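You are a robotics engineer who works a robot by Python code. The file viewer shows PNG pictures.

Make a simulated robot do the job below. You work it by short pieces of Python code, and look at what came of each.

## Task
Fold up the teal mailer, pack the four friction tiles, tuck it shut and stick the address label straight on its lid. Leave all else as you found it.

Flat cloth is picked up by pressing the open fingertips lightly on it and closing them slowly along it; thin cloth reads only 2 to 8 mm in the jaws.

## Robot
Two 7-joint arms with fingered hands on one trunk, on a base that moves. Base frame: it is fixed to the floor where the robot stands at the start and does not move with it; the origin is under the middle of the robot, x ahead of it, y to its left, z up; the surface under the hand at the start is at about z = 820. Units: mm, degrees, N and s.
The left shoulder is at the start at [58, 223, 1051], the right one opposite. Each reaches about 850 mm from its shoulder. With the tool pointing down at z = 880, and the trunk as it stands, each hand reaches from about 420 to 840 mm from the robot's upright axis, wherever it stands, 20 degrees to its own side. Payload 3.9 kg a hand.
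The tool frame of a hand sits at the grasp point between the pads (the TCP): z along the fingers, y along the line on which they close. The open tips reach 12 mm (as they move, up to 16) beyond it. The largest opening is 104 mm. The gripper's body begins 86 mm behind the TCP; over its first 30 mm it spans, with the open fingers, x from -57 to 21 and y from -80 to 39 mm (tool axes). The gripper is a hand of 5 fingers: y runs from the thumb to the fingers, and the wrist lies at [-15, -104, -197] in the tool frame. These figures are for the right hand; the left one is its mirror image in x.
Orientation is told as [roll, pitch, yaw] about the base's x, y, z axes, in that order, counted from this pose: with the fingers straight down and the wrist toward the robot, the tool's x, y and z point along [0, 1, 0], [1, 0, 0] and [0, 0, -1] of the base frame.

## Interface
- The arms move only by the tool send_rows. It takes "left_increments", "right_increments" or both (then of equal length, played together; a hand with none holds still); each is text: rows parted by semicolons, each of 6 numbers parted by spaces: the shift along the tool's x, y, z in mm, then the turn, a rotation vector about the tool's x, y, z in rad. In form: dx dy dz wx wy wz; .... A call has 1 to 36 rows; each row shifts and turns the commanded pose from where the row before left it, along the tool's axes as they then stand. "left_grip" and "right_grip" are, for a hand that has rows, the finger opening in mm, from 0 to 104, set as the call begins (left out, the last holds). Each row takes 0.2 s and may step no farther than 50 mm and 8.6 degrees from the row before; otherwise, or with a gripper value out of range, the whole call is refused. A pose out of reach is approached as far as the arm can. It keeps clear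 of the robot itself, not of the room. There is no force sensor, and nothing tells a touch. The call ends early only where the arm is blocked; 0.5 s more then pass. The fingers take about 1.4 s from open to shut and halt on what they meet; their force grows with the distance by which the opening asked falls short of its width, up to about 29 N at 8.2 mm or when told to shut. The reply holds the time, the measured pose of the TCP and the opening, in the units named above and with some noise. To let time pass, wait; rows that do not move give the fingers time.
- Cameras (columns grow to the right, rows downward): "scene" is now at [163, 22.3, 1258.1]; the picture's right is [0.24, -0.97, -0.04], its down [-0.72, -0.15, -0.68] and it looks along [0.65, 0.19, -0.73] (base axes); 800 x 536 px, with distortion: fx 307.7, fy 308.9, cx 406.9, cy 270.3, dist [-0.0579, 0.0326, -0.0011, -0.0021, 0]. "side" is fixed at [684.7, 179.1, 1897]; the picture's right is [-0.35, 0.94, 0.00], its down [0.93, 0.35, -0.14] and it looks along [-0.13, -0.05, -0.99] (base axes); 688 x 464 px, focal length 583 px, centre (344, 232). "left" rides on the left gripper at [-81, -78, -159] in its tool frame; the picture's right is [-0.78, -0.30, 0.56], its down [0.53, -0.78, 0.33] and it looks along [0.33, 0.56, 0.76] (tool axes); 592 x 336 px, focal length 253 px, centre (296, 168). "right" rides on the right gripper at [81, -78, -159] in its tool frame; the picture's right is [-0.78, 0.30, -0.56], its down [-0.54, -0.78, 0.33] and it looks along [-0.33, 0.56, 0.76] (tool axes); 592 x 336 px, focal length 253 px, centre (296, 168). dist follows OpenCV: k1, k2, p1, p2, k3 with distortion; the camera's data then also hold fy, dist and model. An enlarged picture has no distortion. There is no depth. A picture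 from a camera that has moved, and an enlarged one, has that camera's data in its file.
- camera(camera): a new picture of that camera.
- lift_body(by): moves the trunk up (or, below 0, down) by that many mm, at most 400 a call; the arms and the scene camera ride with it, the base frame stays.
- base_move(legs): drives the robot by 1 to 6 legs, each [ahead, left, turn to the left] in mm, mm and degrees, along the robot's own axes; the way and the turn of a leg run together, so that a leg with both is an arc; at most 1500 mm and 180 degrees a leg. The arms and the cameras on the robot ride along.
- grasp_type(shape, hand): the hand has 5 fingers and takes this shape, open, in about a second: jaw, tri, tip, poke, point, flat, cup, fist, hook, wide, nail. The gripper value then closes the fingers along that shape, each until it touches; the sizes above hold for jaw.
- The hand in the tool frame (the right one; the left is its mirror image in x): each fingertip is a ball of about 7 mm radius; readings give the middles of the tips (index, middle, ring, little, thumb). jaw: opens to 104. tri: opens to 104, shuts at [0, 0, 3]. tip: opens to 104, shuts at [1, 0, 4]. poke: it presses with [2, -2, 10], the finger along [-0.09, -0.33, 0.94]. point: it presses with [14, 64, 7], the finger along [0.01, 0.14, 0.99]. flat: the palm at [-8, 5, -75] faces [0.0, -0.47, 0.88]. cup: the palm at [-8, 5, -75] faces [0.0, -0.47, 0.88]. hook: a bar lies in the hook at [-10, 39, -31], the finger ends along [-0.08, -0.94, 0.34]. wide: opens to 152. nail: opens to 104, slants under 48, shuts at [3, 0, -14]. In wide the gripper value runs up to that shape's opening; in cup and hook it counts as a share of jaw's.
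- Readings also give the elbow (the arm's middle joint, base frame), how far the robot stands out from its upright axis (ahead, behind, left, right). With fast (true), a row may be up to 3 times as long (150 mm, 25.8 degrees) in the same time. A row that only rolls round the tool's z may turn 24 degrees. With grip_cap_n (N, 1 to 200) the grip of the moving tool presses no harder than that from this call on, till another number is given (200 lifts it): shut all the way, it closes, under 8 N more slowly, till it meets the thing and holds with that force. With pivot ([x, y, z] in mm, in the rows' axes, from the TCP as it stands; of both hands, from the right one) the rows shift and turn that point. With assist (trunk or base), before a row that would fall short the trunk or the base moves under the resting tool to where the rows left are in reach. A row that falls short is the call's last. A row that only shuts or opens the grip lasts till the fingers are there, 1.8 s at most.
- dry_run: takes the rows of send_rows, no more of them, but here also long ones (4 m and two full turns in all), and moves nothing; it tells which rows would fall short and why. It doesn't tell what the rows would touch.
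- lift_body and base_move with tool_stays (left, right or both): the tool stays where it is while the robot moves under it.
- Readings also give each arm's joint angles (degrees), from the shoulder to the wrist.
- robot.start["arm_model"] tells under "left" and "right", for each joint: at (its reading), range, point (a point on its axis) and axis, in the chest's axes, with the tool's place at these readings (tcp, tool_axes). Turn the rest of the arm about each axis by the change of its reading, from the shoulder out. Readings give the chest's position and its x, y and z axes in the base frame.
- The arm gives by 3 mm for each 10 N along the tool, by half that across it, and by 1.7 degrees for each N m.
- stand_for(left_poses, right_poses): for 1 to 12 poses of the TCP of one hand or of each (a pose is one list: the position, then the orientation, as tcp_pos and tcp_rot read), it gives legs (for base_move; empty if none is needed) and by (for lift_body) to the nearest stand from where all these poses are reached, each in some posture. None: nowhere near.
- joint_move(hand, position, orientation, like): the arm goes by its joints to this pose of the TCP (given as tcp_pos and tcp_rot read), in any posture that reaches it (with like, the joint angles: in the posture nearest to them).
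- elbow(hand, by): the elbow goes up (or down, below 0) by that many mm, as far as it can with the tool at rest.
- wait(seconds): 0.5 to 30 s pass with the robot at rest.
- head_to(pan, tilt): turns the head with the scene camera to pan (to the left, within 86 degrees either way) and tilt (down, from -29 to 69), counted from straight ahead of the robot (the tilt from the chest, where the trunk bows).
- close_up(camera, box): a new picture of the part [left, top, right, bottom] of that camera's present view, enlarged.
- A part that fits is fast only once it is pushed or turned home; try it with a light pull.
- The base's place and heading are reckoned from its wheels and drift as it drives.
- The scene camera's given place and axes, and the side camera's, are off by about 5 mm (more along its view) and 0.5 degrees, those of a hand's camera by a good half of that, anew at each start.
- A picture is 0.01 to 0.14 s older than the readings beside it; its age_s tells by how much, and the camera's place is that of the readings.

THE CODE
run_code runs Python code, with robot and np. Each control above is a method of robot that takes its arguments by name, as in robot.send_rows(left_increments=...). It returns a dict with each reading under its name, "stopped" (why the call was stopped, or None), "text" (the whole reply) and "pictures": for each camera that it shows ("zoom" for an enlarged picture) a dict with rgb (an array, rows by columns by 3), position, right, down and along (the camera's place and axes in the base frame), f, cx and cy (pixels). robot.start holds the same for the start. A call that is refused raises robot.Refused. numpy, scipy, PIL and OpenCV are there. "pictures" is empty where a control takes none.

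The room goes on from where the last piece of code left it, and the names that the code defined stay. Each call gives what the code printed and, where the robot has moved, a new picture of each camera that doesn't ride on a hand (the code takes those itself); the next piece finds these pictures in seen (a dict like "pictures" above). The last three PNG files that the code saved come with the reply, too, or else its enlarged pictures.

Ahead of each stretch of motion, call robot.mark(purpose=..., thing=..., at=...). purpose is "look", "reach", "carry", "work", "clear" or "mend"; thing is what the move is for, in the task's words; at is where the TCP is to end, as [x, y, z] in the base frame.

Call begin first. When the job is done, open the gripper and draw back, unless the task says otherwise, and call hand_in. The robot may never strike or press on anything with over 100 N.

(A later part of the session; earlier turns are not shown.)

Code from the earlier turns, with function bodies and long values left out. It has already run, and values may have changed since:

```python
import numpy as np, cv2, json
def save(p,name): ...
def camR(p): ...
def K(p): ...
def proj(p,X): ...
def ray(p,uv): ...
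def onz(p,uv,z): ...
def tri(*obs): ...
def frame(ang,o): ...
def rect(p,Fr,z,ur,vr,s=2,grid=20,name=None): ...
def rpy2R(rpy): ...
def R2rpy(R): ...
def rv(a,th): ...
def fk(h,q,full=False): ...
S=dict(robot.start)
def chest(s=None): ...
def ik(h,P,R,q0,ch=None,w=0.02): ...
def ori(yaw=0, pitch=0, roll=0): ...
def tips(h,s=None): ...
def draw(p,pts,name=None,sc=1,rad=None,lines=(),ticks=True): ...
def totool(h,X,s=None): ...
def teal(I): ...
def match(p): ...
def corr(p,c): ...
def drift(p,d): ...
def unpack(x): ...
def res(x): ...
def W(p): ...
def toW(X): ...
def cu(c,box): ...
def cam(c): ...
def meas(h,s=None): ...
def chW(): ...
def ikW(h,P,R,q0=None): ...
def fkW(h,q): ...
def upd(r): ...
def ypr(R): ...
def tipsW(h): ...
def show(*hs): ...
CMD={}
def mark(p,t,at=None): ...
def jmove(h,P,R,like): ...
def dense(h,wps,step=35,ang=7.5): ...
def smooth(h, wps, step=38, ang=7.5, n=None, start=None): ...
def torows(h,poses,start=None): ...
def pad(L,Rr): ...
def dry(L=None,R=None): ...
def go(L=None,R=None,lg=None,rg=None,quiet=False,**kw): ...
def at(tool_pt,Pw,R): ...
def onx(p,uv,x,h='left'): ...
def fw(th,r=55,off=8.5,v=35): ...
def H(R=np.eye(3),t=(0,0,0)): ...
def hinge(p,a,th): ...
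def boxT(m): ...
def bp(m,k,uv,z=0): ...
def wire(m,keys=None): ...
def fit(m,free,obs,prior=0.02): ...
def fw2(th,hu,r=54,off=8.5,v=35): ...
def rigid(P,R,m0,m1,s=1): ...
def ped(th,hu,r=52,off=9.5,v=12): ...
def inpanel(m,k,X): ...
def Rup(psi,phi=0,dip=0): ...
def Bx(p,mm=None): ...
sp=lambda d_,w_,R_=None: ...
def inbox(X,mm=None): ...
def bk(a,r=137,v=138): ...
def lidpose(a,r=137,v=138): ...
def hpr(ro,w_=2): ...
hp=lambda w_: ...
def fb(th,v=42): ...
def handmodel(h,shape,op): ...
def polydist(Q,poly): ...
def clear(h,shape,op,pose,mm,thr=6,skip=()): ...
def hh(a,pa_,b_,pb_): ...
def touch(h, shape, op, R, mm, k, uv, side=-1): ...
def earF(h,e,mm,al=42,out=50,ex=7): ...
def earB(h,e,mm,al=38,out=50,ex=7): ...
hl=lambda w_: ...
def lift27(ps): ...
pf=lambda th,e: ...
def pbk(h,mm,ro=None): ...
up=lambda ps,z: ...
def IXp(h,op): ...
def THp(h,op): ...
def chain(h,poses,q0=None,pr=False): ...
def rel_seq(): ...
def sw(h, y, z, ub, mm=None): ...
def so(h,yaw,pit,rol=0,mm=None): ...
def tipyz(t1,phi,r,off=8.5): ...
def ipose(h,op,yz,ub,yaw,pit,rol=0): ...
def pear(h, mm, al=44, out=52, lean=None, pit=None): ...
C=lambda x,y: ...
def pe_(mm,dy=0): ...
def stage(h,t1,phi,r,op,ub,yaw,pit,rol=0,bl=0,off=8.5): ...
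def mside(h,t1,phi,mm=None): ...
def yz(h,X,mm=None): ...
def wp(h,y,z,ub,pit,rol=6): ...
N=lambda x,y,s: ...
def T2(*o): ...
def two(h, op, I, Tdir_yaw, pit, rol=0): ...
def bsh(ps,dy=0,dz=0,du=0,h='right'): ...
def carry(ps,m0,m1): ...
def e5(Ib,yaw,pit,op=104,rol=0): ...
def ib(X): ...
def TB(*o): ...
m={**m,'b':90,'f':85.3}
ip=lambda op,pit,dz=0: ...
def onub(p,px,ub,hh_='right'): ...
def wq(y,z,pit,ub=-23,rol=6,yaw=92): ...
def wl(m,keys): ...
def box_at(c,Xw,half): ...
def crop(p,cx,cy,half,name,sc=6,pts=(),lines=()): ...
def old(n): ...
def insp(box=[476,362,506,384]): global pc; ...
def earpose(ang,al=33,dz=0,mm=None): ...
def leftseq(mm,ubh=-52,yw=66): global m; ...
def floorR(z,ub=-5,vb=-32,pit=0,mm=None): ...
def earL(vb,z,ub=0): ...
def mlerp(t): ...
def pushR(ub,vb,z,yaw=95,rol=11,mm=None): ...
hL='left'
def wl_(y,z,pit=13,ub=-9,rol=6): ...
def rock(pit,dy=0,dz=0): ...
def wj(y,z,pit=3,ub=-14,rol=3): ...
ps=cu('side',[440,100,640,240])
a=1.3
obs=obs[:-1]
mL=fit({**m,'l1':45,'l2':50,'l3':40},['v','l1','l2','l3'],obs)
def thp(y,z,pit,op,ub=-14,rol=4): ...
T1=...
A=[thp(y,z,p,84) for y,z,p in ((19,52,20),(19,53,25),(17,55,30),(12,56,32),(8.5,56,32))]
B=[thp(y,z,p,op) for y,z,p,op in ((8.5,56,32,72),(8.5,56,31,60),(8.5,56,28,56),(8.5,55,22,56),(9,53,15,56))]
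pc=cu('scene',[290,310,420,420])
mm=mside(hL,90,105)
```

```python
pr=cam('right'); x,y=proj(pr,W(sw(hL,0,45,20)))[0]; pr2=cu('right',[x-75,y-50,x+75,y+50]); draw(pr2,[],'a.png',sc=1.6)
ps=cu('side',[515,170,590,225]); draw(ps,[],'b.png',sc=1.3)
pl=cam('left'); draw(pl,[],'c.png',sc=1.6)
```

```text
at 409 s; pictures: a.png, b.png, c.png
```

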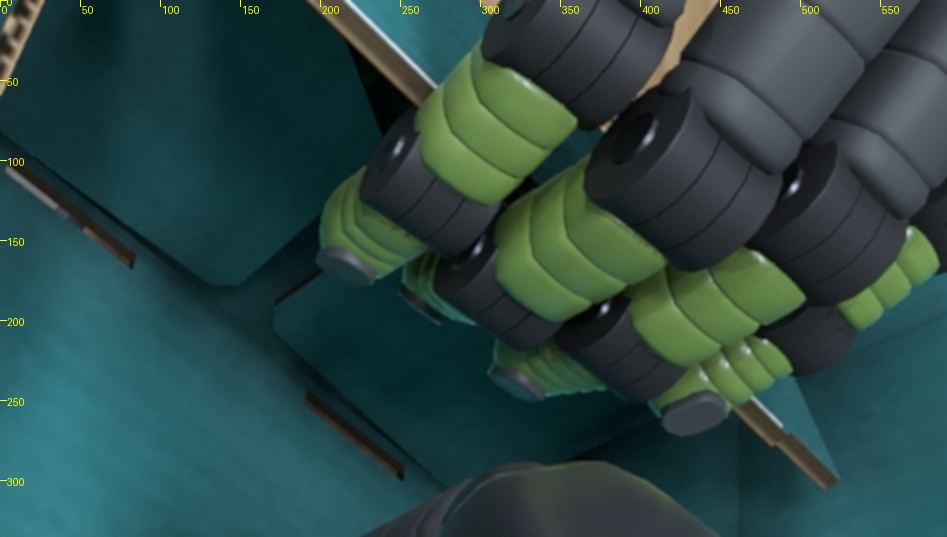

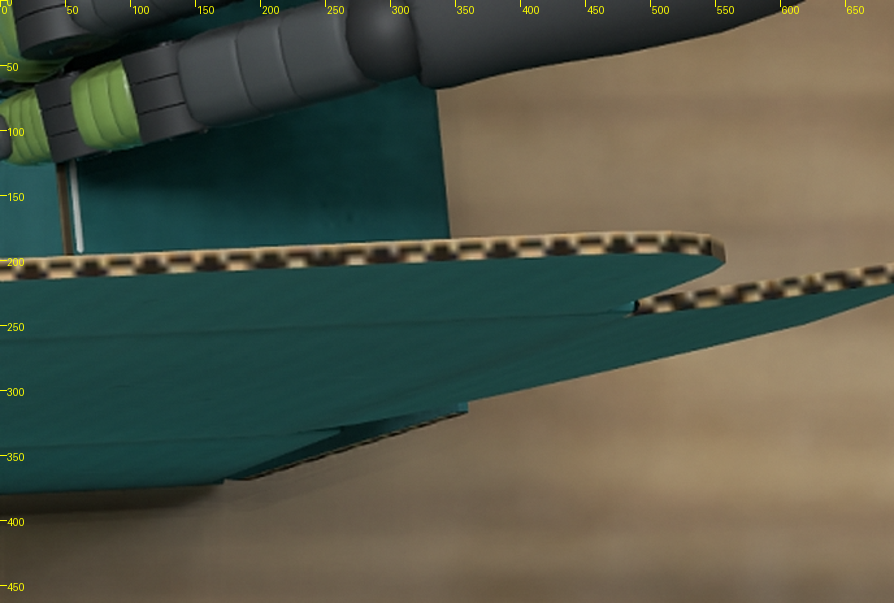

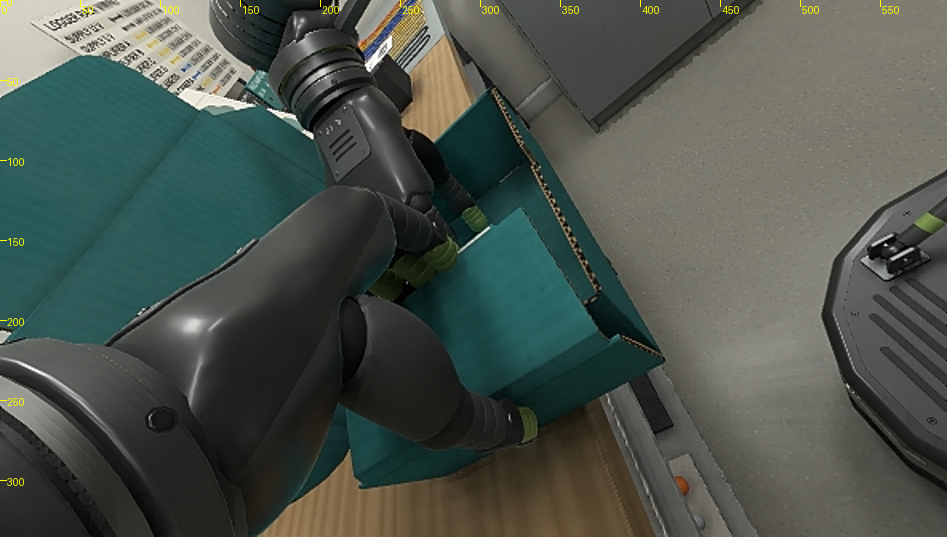

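```python
def bright(p,name,sc=1.5,g=0.6,lines=()):
    q=dict(p); q['rgb']=(255*(p['rgb']/255.)**g).astype(np.uint8); draw(q,[],name,sc=sc,lines=lines)
mm={**m,'l1':76,'l2':62,'l3':30,'efl':88,'ebl':88}
x,y=proj(pr,W(sw(hL,0,10,0)))[0]; pr2=cu('right',[x-45,y-32,x+45,y+32]); bright(pr2,'a.png',1.7,lines=wire(mm,['efl','ebl']))
pl2=cu('left',[140,230,280,325]); bright(pl2,'b.png',1.6)
pc2=cu('scene',[322,365,372,412]); bright(pc2,'c.png',1.3)
```

```text
at 409 s; pictures: a.png, b.png, c.png
```

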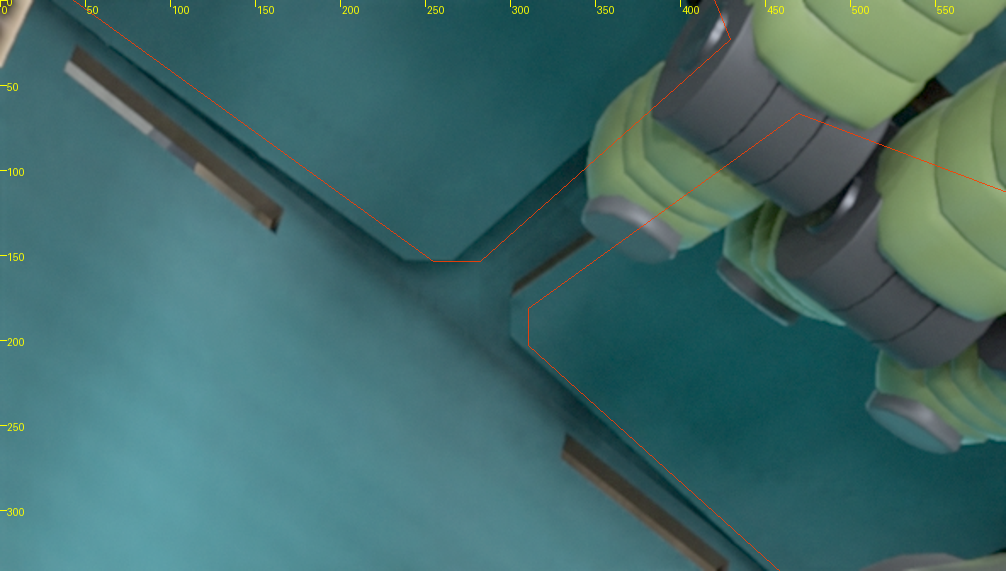

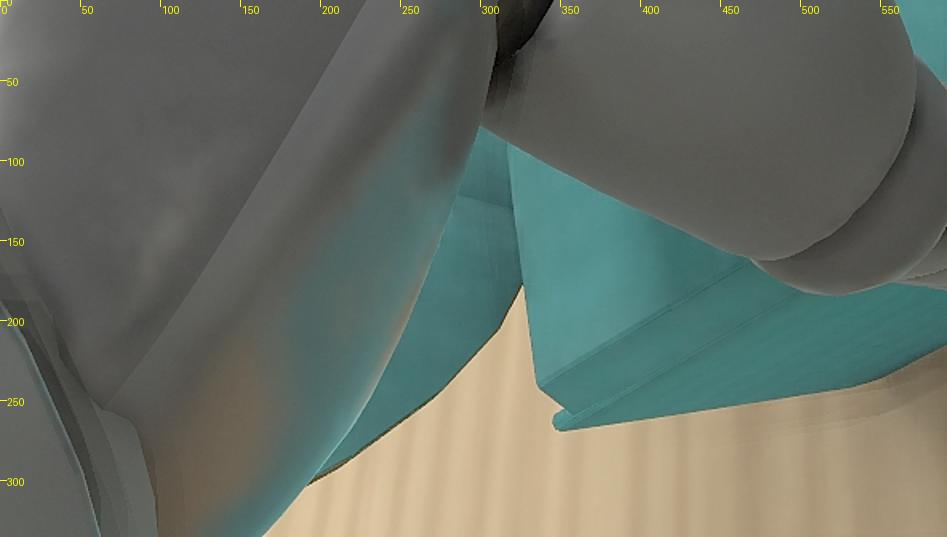

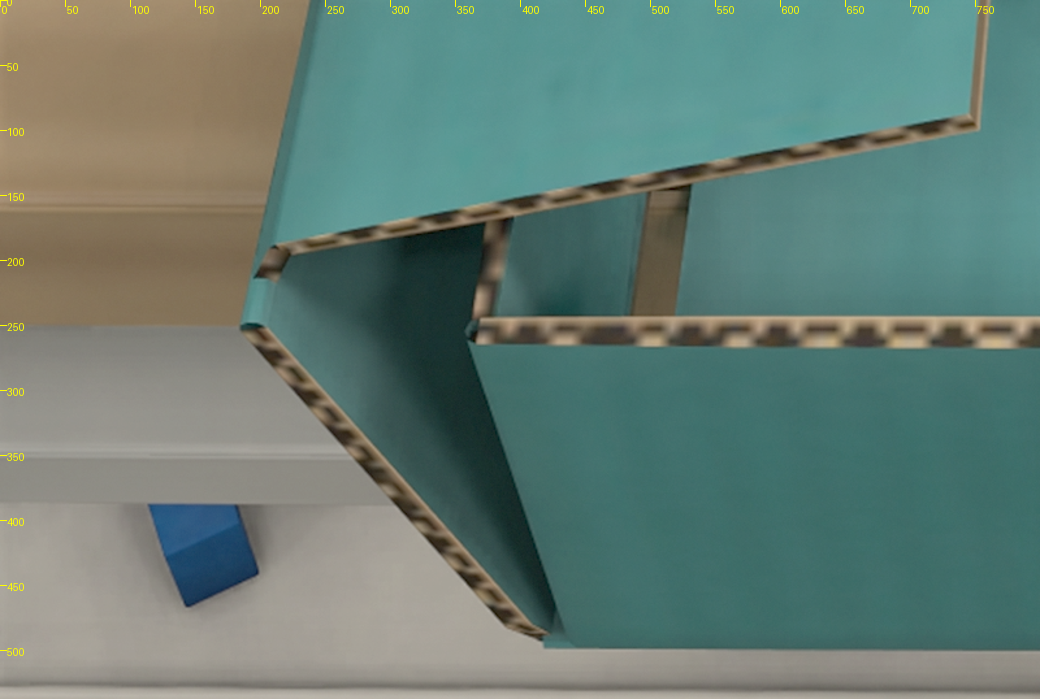

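```python
m['v']=-22.5
p0=CMD['left']; print(yz('left',p0[0]))
A=[(p0[0]+[0,3,0],p0[1]),(p0[0]+[0,0,1],p0[1]),thp(30,48,16,104),thp(29,52,22,104),thp(27,56,28,104),thp(24,58,33,104),thp(19,58,35,104),thp(14,58,35,104)]
for P_ in A[2:]: print(yz('left',P_[0]).round(),yz('left',P_[0]+P_[1]@IXp('left',104)).round(),clear('left','jaw',104,P_,{**m,'l1':74,'l2':62,'l3':30},thr=6))
print(dry(A))
mark('mend','mailer left side wall',A[-1][0])
r=go(A,None,lg=104)
print([yz('left',t).round() for t in tipsW('left')])
pc2=cu('scene',[322,350,392,412]); bright(pc2,'c.png',1.3,0.8)
pl2=cu('left',[140,200,320,325]); bright(pl2,'b.png',1.6)
```

```text
[-23.58  64.62 -14.18]
[-27.  66. -14.] [-83.  80. -15.] l1:T-2(z-16) l2:T-2(z-16) l3:T2(z-21)
[-25.  76. -14.] [-80.  95. -15.] l1:T-1(z-12) l2:T-1(z-12) l3:T3(z-16)
[-25.  86. -14.] [-77. 111. -15.] l1:T-1(z-7) l2:T-1(z-7) l3:T3(z-12)
[-25.  92. -14.] [-75. 122. -15.] l1:T-3(z-7) l2:T-3(z-7) l3:T1(z-7)
[-29.  94. -14.] [-78. 125. -15.] l1:T-8 l2:T-7(z-7) l3:T-3(z-7)
[-34.  94. -14.] [-83. 125. -15.] l1:T-7 l2:T-9(z-7) l3:T-7(z-12)
every row is in reach
left fingertips at the last pose, as now bent (base frame): [[321.0, 366.0, 929.0], [334.0, 376.0, 928.0], [351.0, 378.0, 934.0], [364.0, 384.0, 951.0], [304.0, 418.0, 888.0]]
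left P[-95.71  56.94  97.  ] ypr[-90.3  34.7   3.9] open 101.7 q[ 92  59 -86 113 145 -36 -69] err[-2.49  0.46  3.24] [ 0.3   0.08 -0.06]
    tips I [-102.13    7.03  126.93] M [-84.43   7.11 127.54] R [-68.26   8.66 133.24] L [-53.9   22.91 147.42] T [-95.39 106.44  61.51]
[array([-83., 127., -23.]), array([-83., 128.,  -5.]), array([-81., 133.,  11.]), array([-67., 147.,  25.]), array([ 16.,  62., -17.])]
at 411 s; pictures: scene, side, c.png, b.png
```

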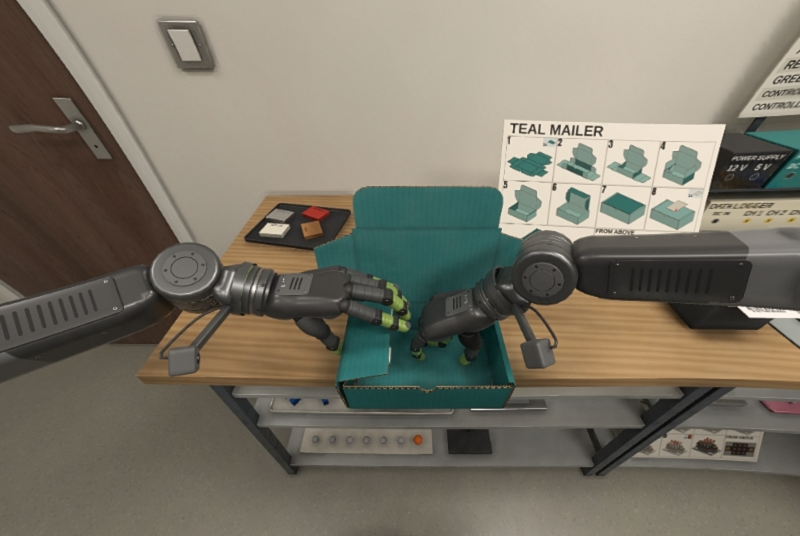

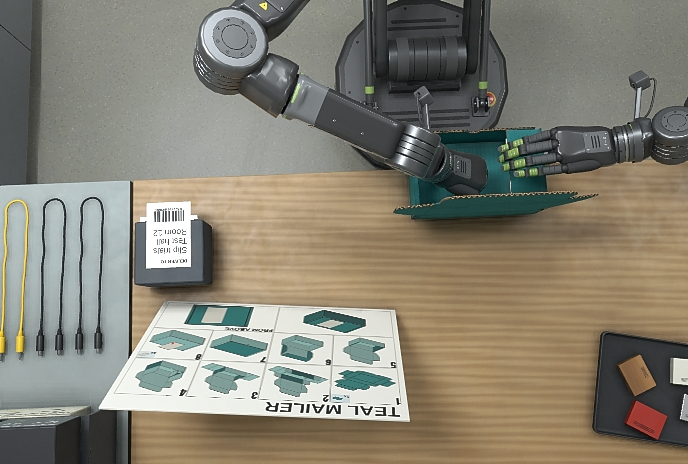

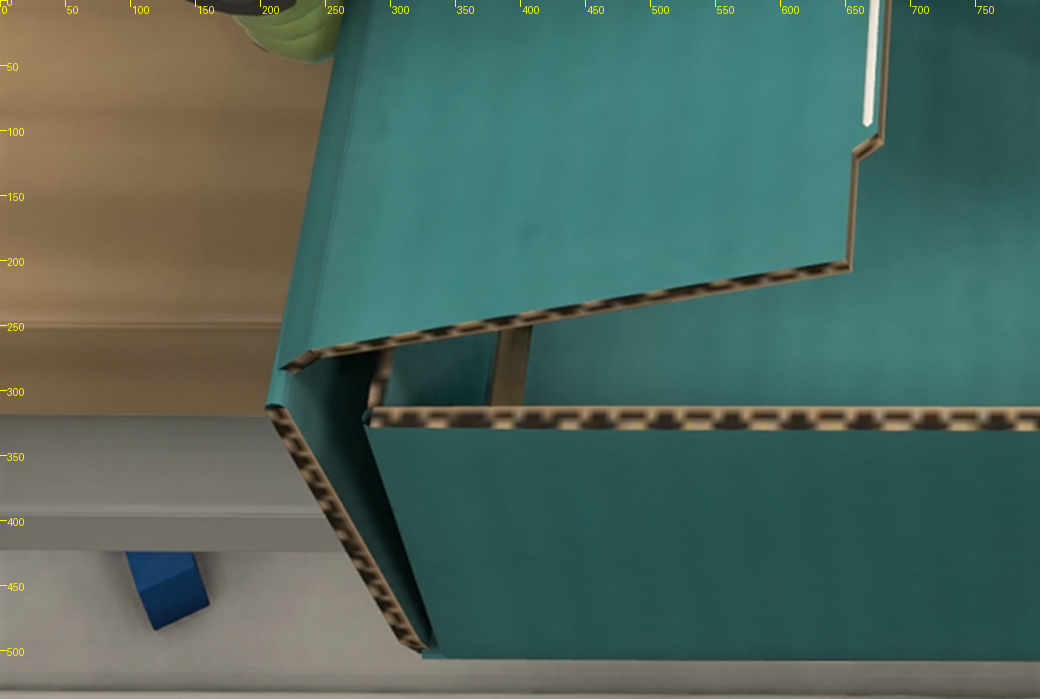

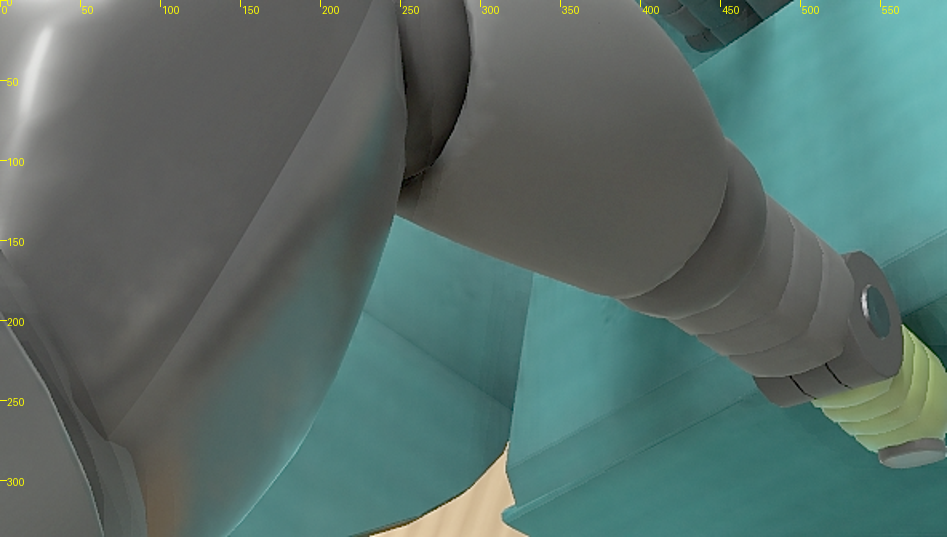

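```python
p0=CMD['left']
A=[bsh(p0,0,-1.5,0,'left'),bsh(p0,0,-3,0,'left'),bsh(p0,0,-4,0,'left')]
mark('work','mailer left side wall',A[-1][0])
r=go(A,None,lg=82,grip_cap_n=29)
print([yz('left',t).round() for t in tipsW('left')],S['left_fingertips'])
pc2=cu('scene',[322,350,392,412]); bright(pc2,'c.png',1.0,0.8)
```

```text
left P[-95.1   57.88  91.4 ] ypr[-90.2  34.6   3.9] open 89.3 q[ 92  59 -86 113 145 -36 -69] err[-1.88  1.4   1.64] [0.4  0.08 0.04]
    tips I [-100.36   14.75  113.92] M [-84.39  17.73 114.97] R [-67.87  20.42 118.95] L [-53.05  29.38 131.49] T [-94.4   97.9   59.08]
[array([-75., 114., -21.]), array([-72., 115.,  -5.]), array([-70., 119.,  11.]), array([-60., 131.,  26.]), array([  8.,  59., -16.])] [[-5.5, 48.3, 5.6], [10.6, 46.4, 4.1], [27.4, 46.4, 0.4], [43.2, 46.1, -14.0], [0.3, -51.3, 3.9]]
at 412 s; pictures: scene, side, c.png
```

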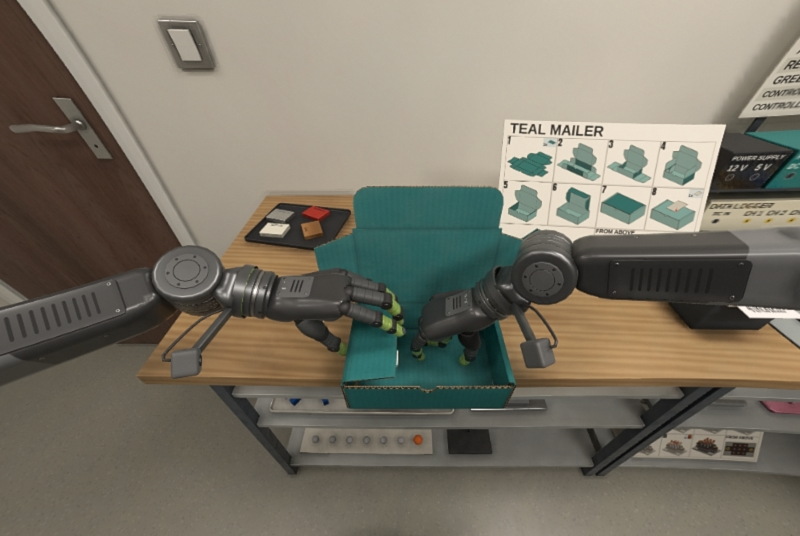

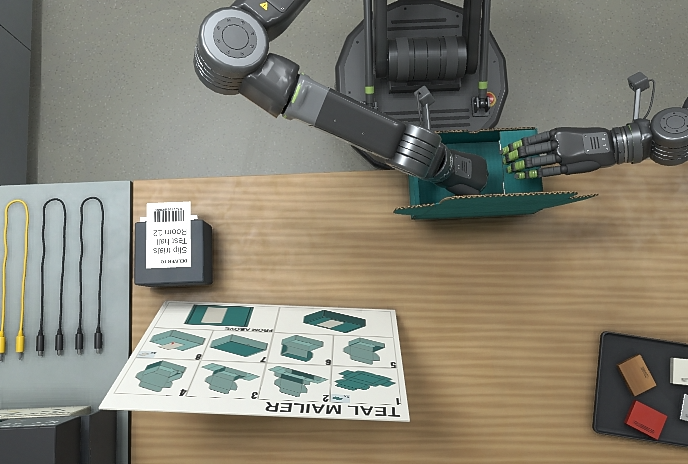

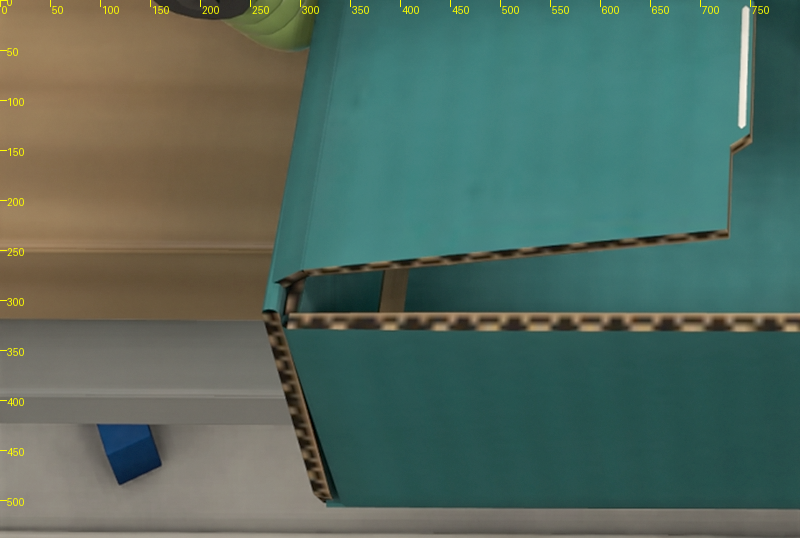

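```python
A=[thp(y,z,p,op) for y,z,p,op in ((7,56.5,35,70),(7,56.5,34,58),(7.5,56,33,48),(7.5,56,32,48))]
r=go(A,None,lg=48,grip_cap_n=7,quiet=True); print([yz('left',t).round() for t in tipsW('left')],S['left_opening'])
pc2=cu('scene',[310,300,420,412]); bright(pc2,'b.png',1.0,0.8)
ix=yz('left',tipsW('left')[0]); th=yz('left',tipsW('left')[4])
if ix[0]>-55 and th[0]<13:
    B=[thp(y,z,p,48) for y,z,p in ((8,55,26),(8.5,54,19),(9,52,12),(9,48,6),(9,44,2))]
    r=go(B,None); print([yz('left',t).round() for t in tipsW('left')],S['left_opening'])
    pc2=cu('scene',[310,320,410,412]); bright(pc2,'c.png',1.0,0.8)
```

```text
[array([-58.,  97., -22.]), array([-58.,  99.,  -4.]), array([-54., 103.,  11.]), array([-47., 116.,  26.]), array([ 19.,  50., -16.])] 88.5
at 416 s; pictures: scene, side, b.png
```

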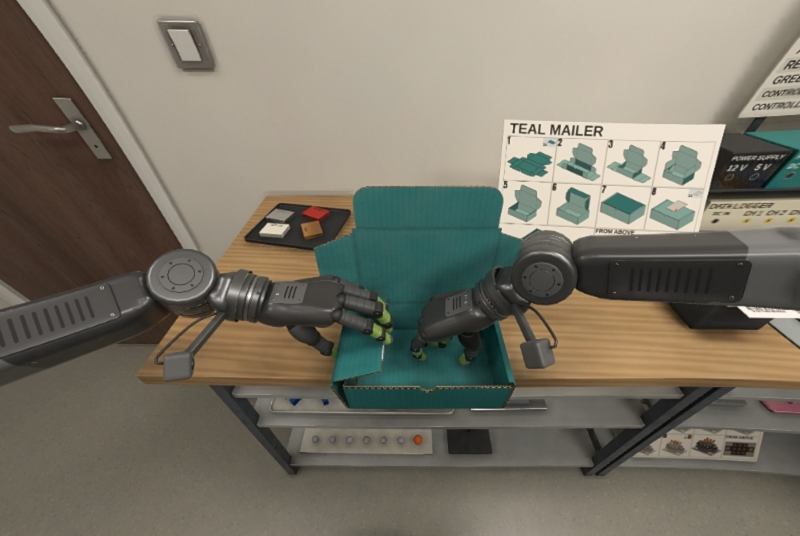

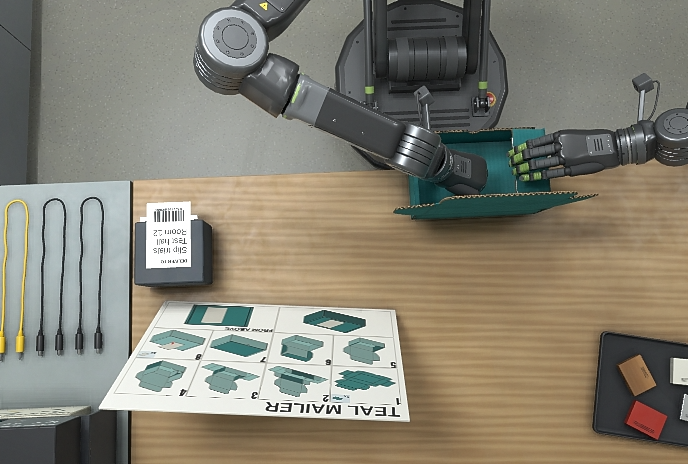

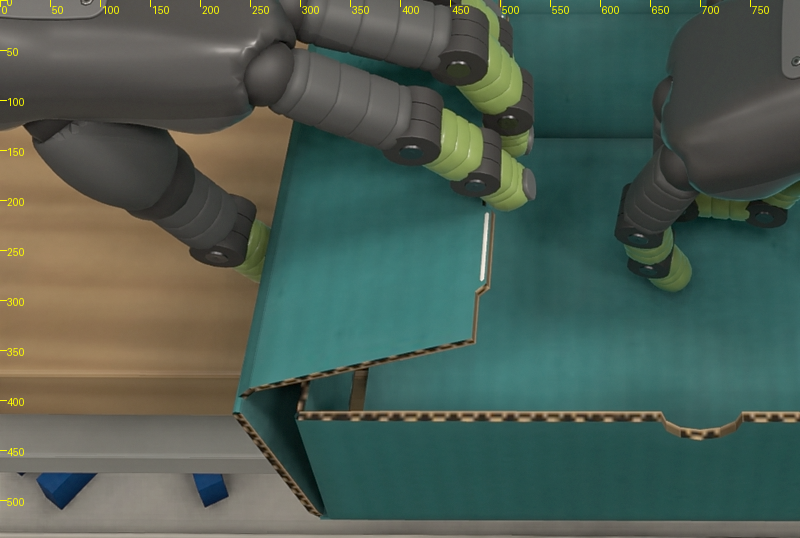

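```python
print(S['left_fingertips'])
A=[thp(y,z,p,84) for y,z,p in ((17,53,34),(12,56,36),(7.5,57,36),(7,57,36))]
mark('mend','mailer left side wall',A[-1][0])
r=go(A,None,lg=86,grip_cap_n=29,quiet=True); print([yz('left',t).round() for t in tipsW('left')],S['left_opening'],S['left_fingertips'])
pc2=cu('scene',[310,300,420,412]); bright(pc2,'b.png',1.0,0.8)
```

```text
[[-6.8, 45.9, 5.0], [11.4, 46.1, 4.2], [27.0, 44.7, 0.0], [43.2, 46.1, -14.0], [-0.2, -45.1, 4.7]]
[array([-74., 116., -22.]), array([-74., 117.,  -5.]), array([-72., 120.,  11.]), array([-60., 131.,  24.]), array([ 10.,  57., -16.])] 88.4 [[-6.2, 49.9, 3.7], [10.5, 50.2, 3.6], [26.9, 50.5, 0.8], [41.3, 47.5, -14.1], [0.1, -52.8, 2.8]]
at 417 s; pictures: scene, side, b.png
```

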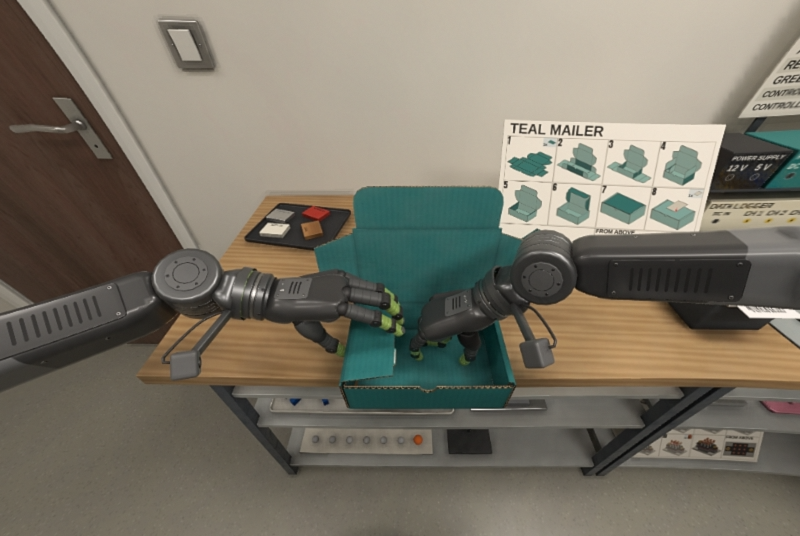

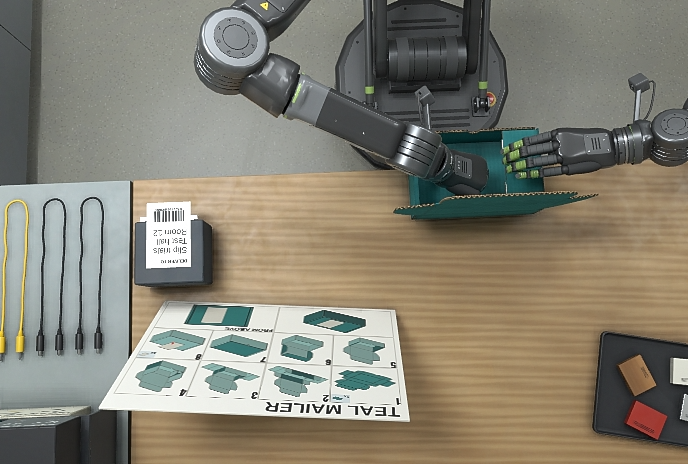

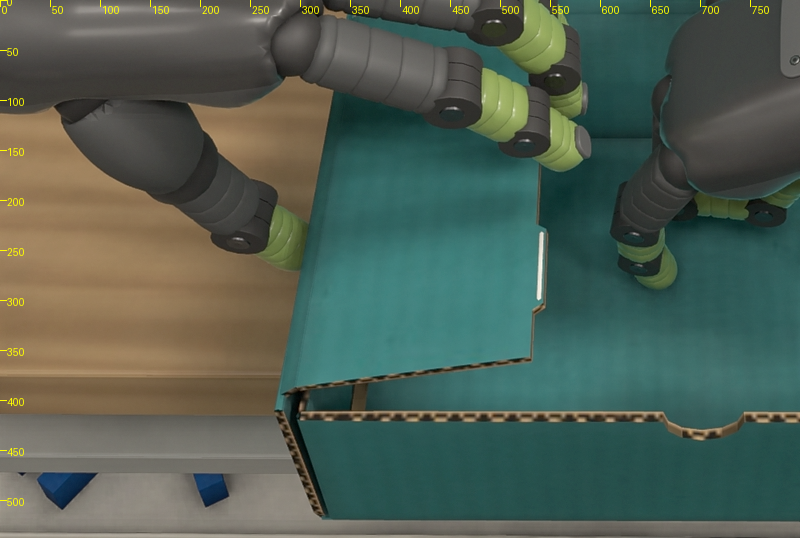

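```python
A=[thp(y,z,p,op) for y,z,p,op in ((7,57.5,36,76),(7,57.5,36,62),(7,57.5,36,56))]
mark('work','mailer left side wall',A[-1][0])
r=go(A,None,lg=48,grip_cap_n=29,quiet=True); print([yz('left',t).round() for t in tipsW('left')],S['left_opening'],S['left_fingertips']); show('left')
pc2=cu('scene',[310,300,420,412]); bright(pc2,'b.png',1.0,0.8)
```

```text
[array([-47.,  97., -22.]), array([-46.,  99.,  -4.]), array([-42., 100.,  11.]), array([-36., 113.,  25.]), array([ 17.,  52., -16.])] 66.6 [[-6.3, 30.9, 4.4], [11.4, 31.1, 3.1], [27.2, 29.1, 0.9], [41.9, 31.6, -12.3], [0.3, -46.7, 4.0]]
left P[-95.12  71.01  82.4 ] ypr[-90.2  35.7   3.6] open 66.6 q[ 87  60 -83 113 146 -38 -73] err[-1.93  1.4   1.91] [ 0.3   0.32 -0.13]
    tips I [-101.22   43.14   96.54] M [-83.64  44.32  98.62] R [-67.99  47.75 100.04] L [-54.13  53.9  112.95] T [-94.44 106.61  51.92]
at 419 s; pictures: scene, side, b.png
```

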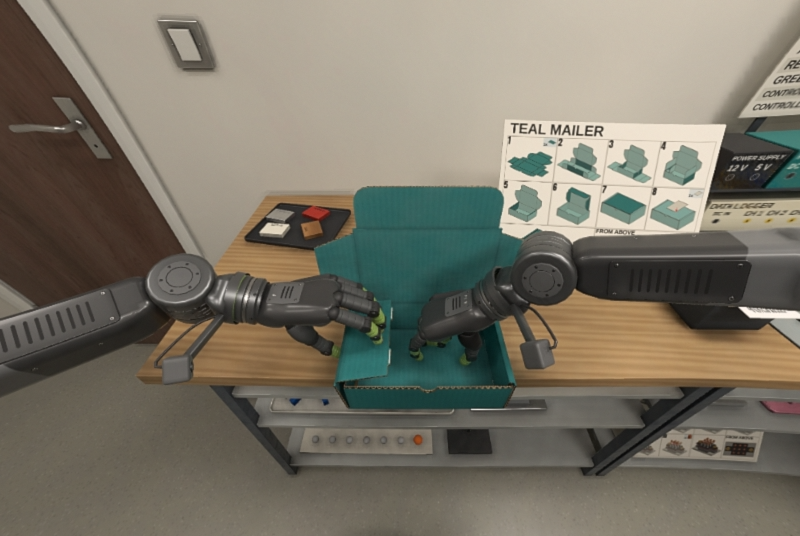

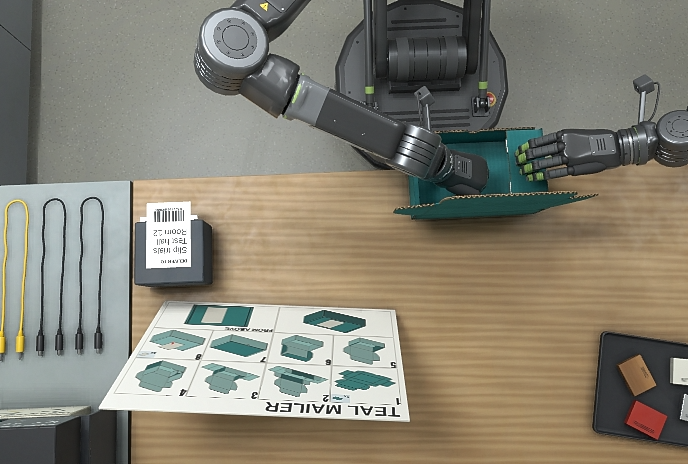

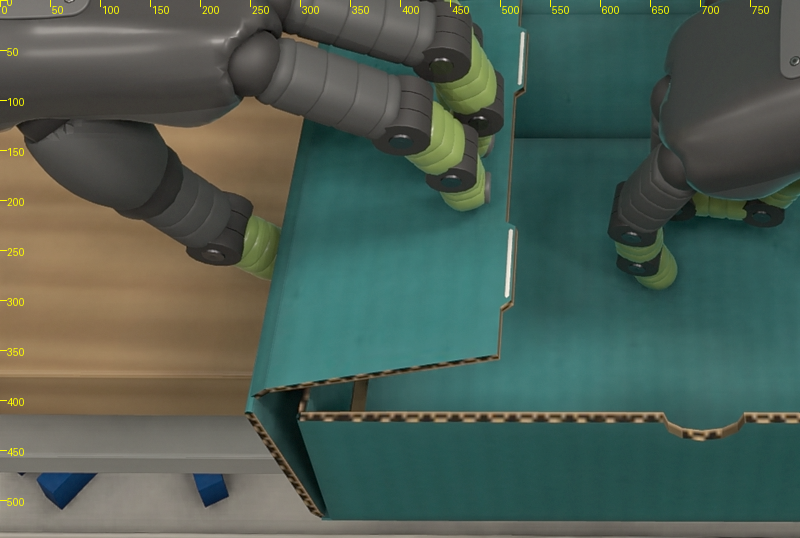

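```python
B=[thp(y,z,p,48) for y,z,p in ((6,56,33),(6,56,28),(6,56,23),(6,56,20),(6,56,20))]
r=go(B,None,lg=44,grip_cap_n=29); print([yz('left',t).round() for t in tipsW('left')],S['left_opening'],S['left_fingertips'])
pc2=cu('scene',[310,300,420,412]); bright(pc2,'b.png',1.0,0.8)
```

```text
left P[-94.14  70.49  71.8 ] ypr[-90.   19.7   3.9] open 42.3 q[102  56 -94 114 128 -41 -51] err[-0.93  3.4   2.55] [0.3  0.09 0.27]
    tips I [-100.13   40.84   77.4 ] M [-82.9   41.75  78.75] R [-67.47  43.76  84.37] L [-53.17  45.84  96.69] T [-93.27  97.59  59.39]
[array([-49.,  77., -21.]), array([-48.,  79.,  -4.]), array([-46.,  84.,  12.]), array([-44.,  97.,  26.]), array([  8.,  59., -14.])] 42.3 [[-6.3, 29.8, 4.3], [11.0, 29.4, 3.9], [26.8, 29.4, -1.0], [41.9, 31.6, -12.3], [0.7, -29.7, 2.6]]
at 421 s; pictures: scene, side, b.png
```

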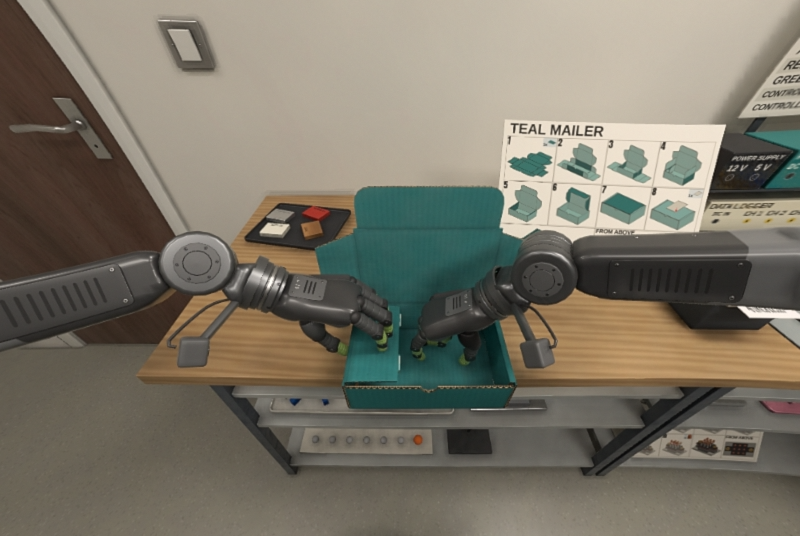

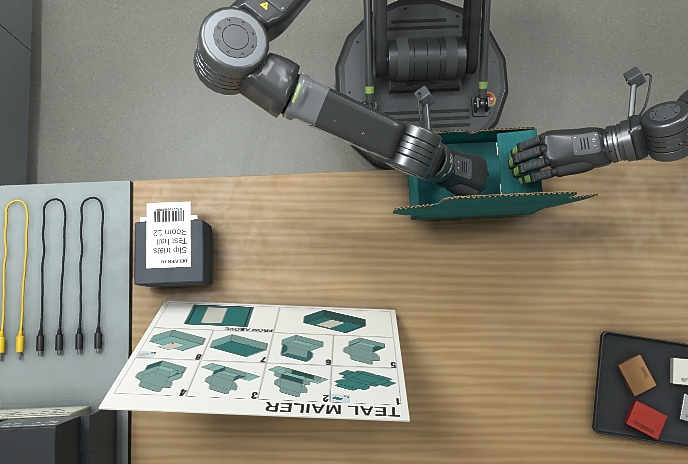

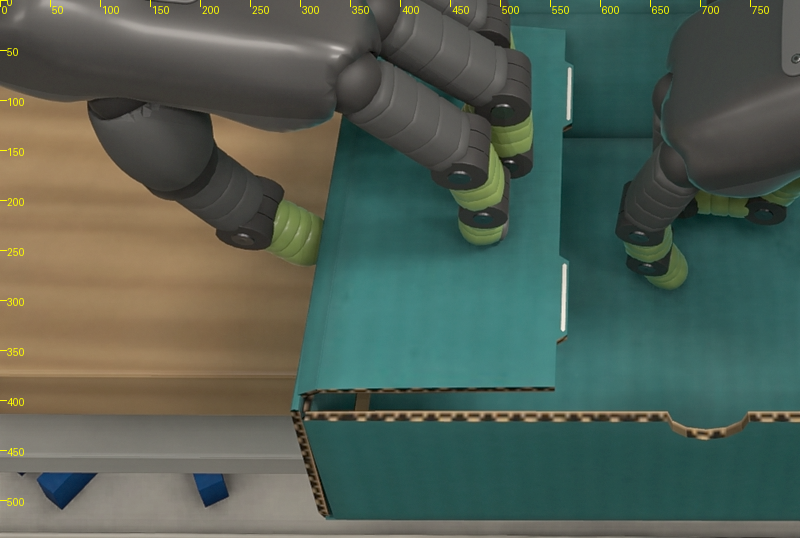

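```python
m['v']=-23.3
B=[thp(y,z,p,43,rol=3) for y,z,p in ((7,54,14),(7.5,49,8),(8,43,3),(8,38,1))]
r=go(B,None,quiet=True); print([yz('left',t).round() for t in tipsW('left')],S['left_opening'])
C=[wj(-19,36,1),wj(-15,33,1),wj(-12,30,1),wj(-11,29,1)]
r=go(C,None,lg=0,grip_cap_n=29); print([yz('left',t).round() for t in tipsW('left')],S['left_opening'],S['left_fingertips'])
pc2=cu('scene',[320,330,410,412]); bright(pc2,'b.png',1.0,0.8)
```

```text
[array([-50.,  39., -22.]), array([-49.,  40.,  -5.]), array([-49.,  46.,  11.]), array([-51.,  58.,  25.]), array([ 10.,  40., -15.])] 43.2
left P[-94.87  76.76  38.4 ] ypr[-90.1   1.4   3.1] open 23.6 q[ 110   47 -102  113  113  -48  -35] err[-1.9  -1.51  9.4 ] [-0.4 -0.1  0.2]
    tips I [-100.11   60.19   35.32] M [-83.51  59.31  37.54] R [-66.92  60.65  40.01] L [-52.24  59.35  53.66] T [-95.18  89.43  36.97]
[array([-29.,  35., -21.]), array([-30.,  38.,  -4.]), array([-28.,  40.,  12.]), array([-30.,  54.,  27.]), array([  0.,  37., -16.])] 23.6 [[-5.4, 16.5, 3.2], [11.3, 17.4, 1.9], [28.0, 16.1, 0.3], [43.4, 17.7, -12.5], [-0.4, -12.7, 1.1]]
at 424 s; pictures: scene, side, b.png
```

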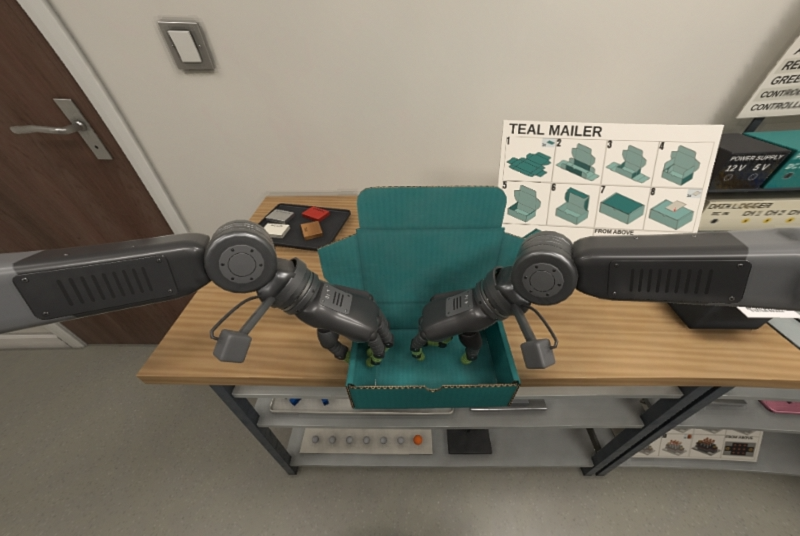

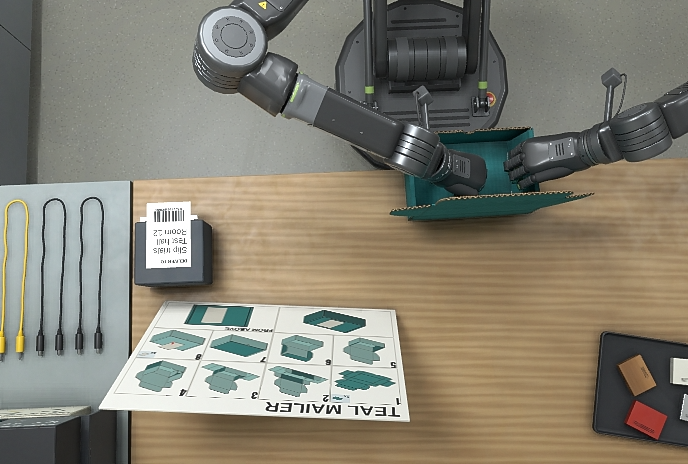

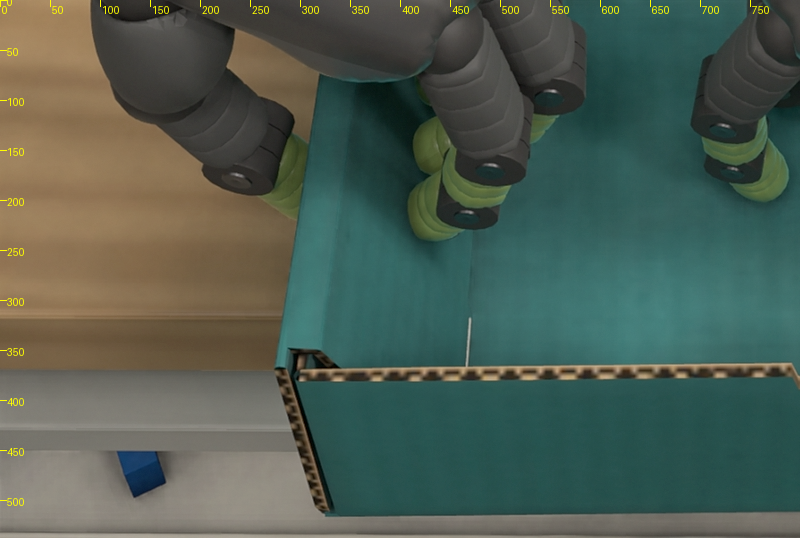

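```python
def refit(pts_side=None):
    pass
ps=cu('side',[385,105,625,250]); pc=cu('scene',[320,280,540,425])
mm={**m,'v':-30,'yaw':1.0,'u':-80,'l1':90,'l2':90,'l3':75}
draw(ps,[],'a.png',sc=1.5,lines=wire(mm,['base','f','t'])); draw(pc,[],'b.png',sc=1.3,lines=wire(mm,['f','b','l1','r1']))
```

```text
at 424 s; pictures: a.png, b.png
```

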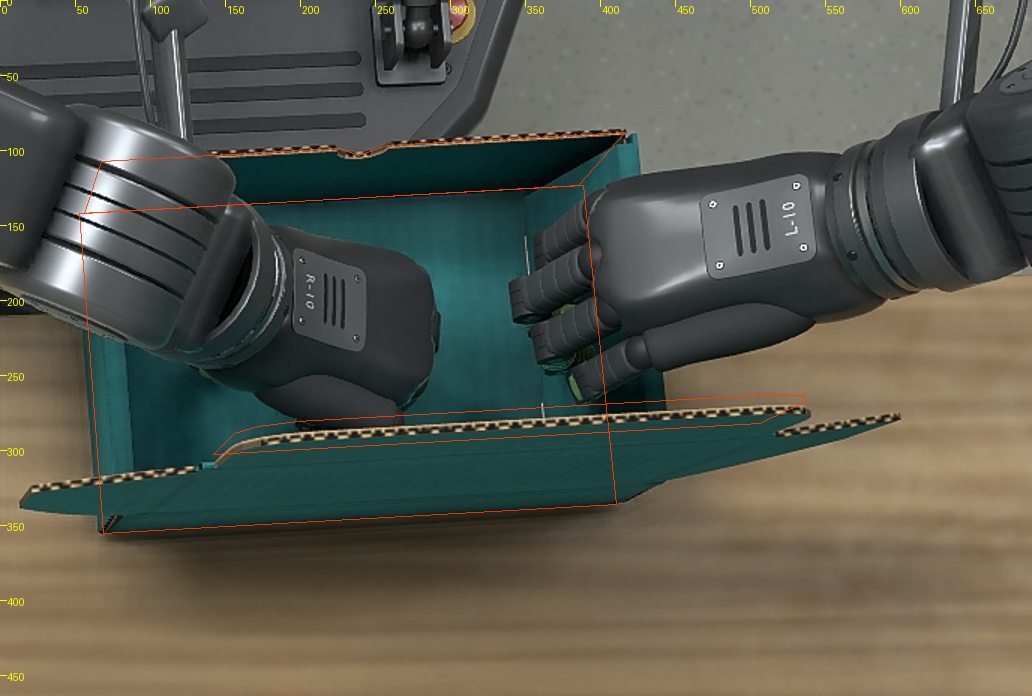

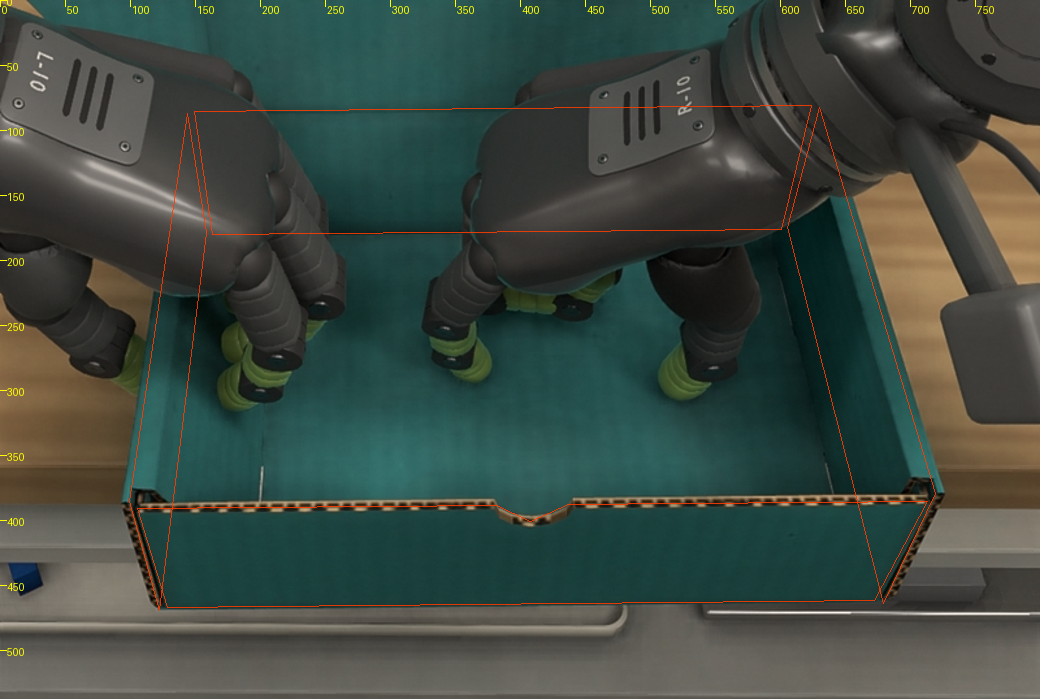

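```python
m.update(u=-80,v=-29.7,yaw=1.0)
print(yz('left',CMD['left'][0]))
A=[wj(-8,35,1),wj(-12,36,1),wj(-14,35,1),wj(-15,30,1),wj(-15.5,25,1),wj(-15.5,20.5,1),wj(-15.5,19.5,1)]
mark('work','mailer left side wall tabs',A[-1][0])
r=go(A,None,lg=36,grip_cap_n=29,quiet=True); print([yz('left',t).round() for t in tipsW('left')],S['left_opening']); show('left')
pc2=cu('scene',[320,330,410,412]); bright(pc2,'b.png',1.0,0.8)
```

```text
[ -4.32  29.   -11.08]
[array([-43.,  17., -21.]), array([-43.,  19.,  -5.]), array([-41.,  23.,  12.]), array([-45.,  36.,  27.]), array([ 10.,  17., -15.])] 38.5
left P[-97.44  66.78  20.9 ] ypr[-89.1   0.9   3.1] open 38.5 q[ 109   46 -104  114  109  -45  -31] err[-1.75 -0.26  1.4 ] [ 0.1 -0.1 -0.1]
    tips I [-102.25   38.93   16.54] M [-85.95  40.11  18.62] R [-69.22  42.45  23.3 ] L [-54.42  38.58  36.08] T [-97.36  92.23  17.22]
at 426 s; pictures: scene, side, b.png
```

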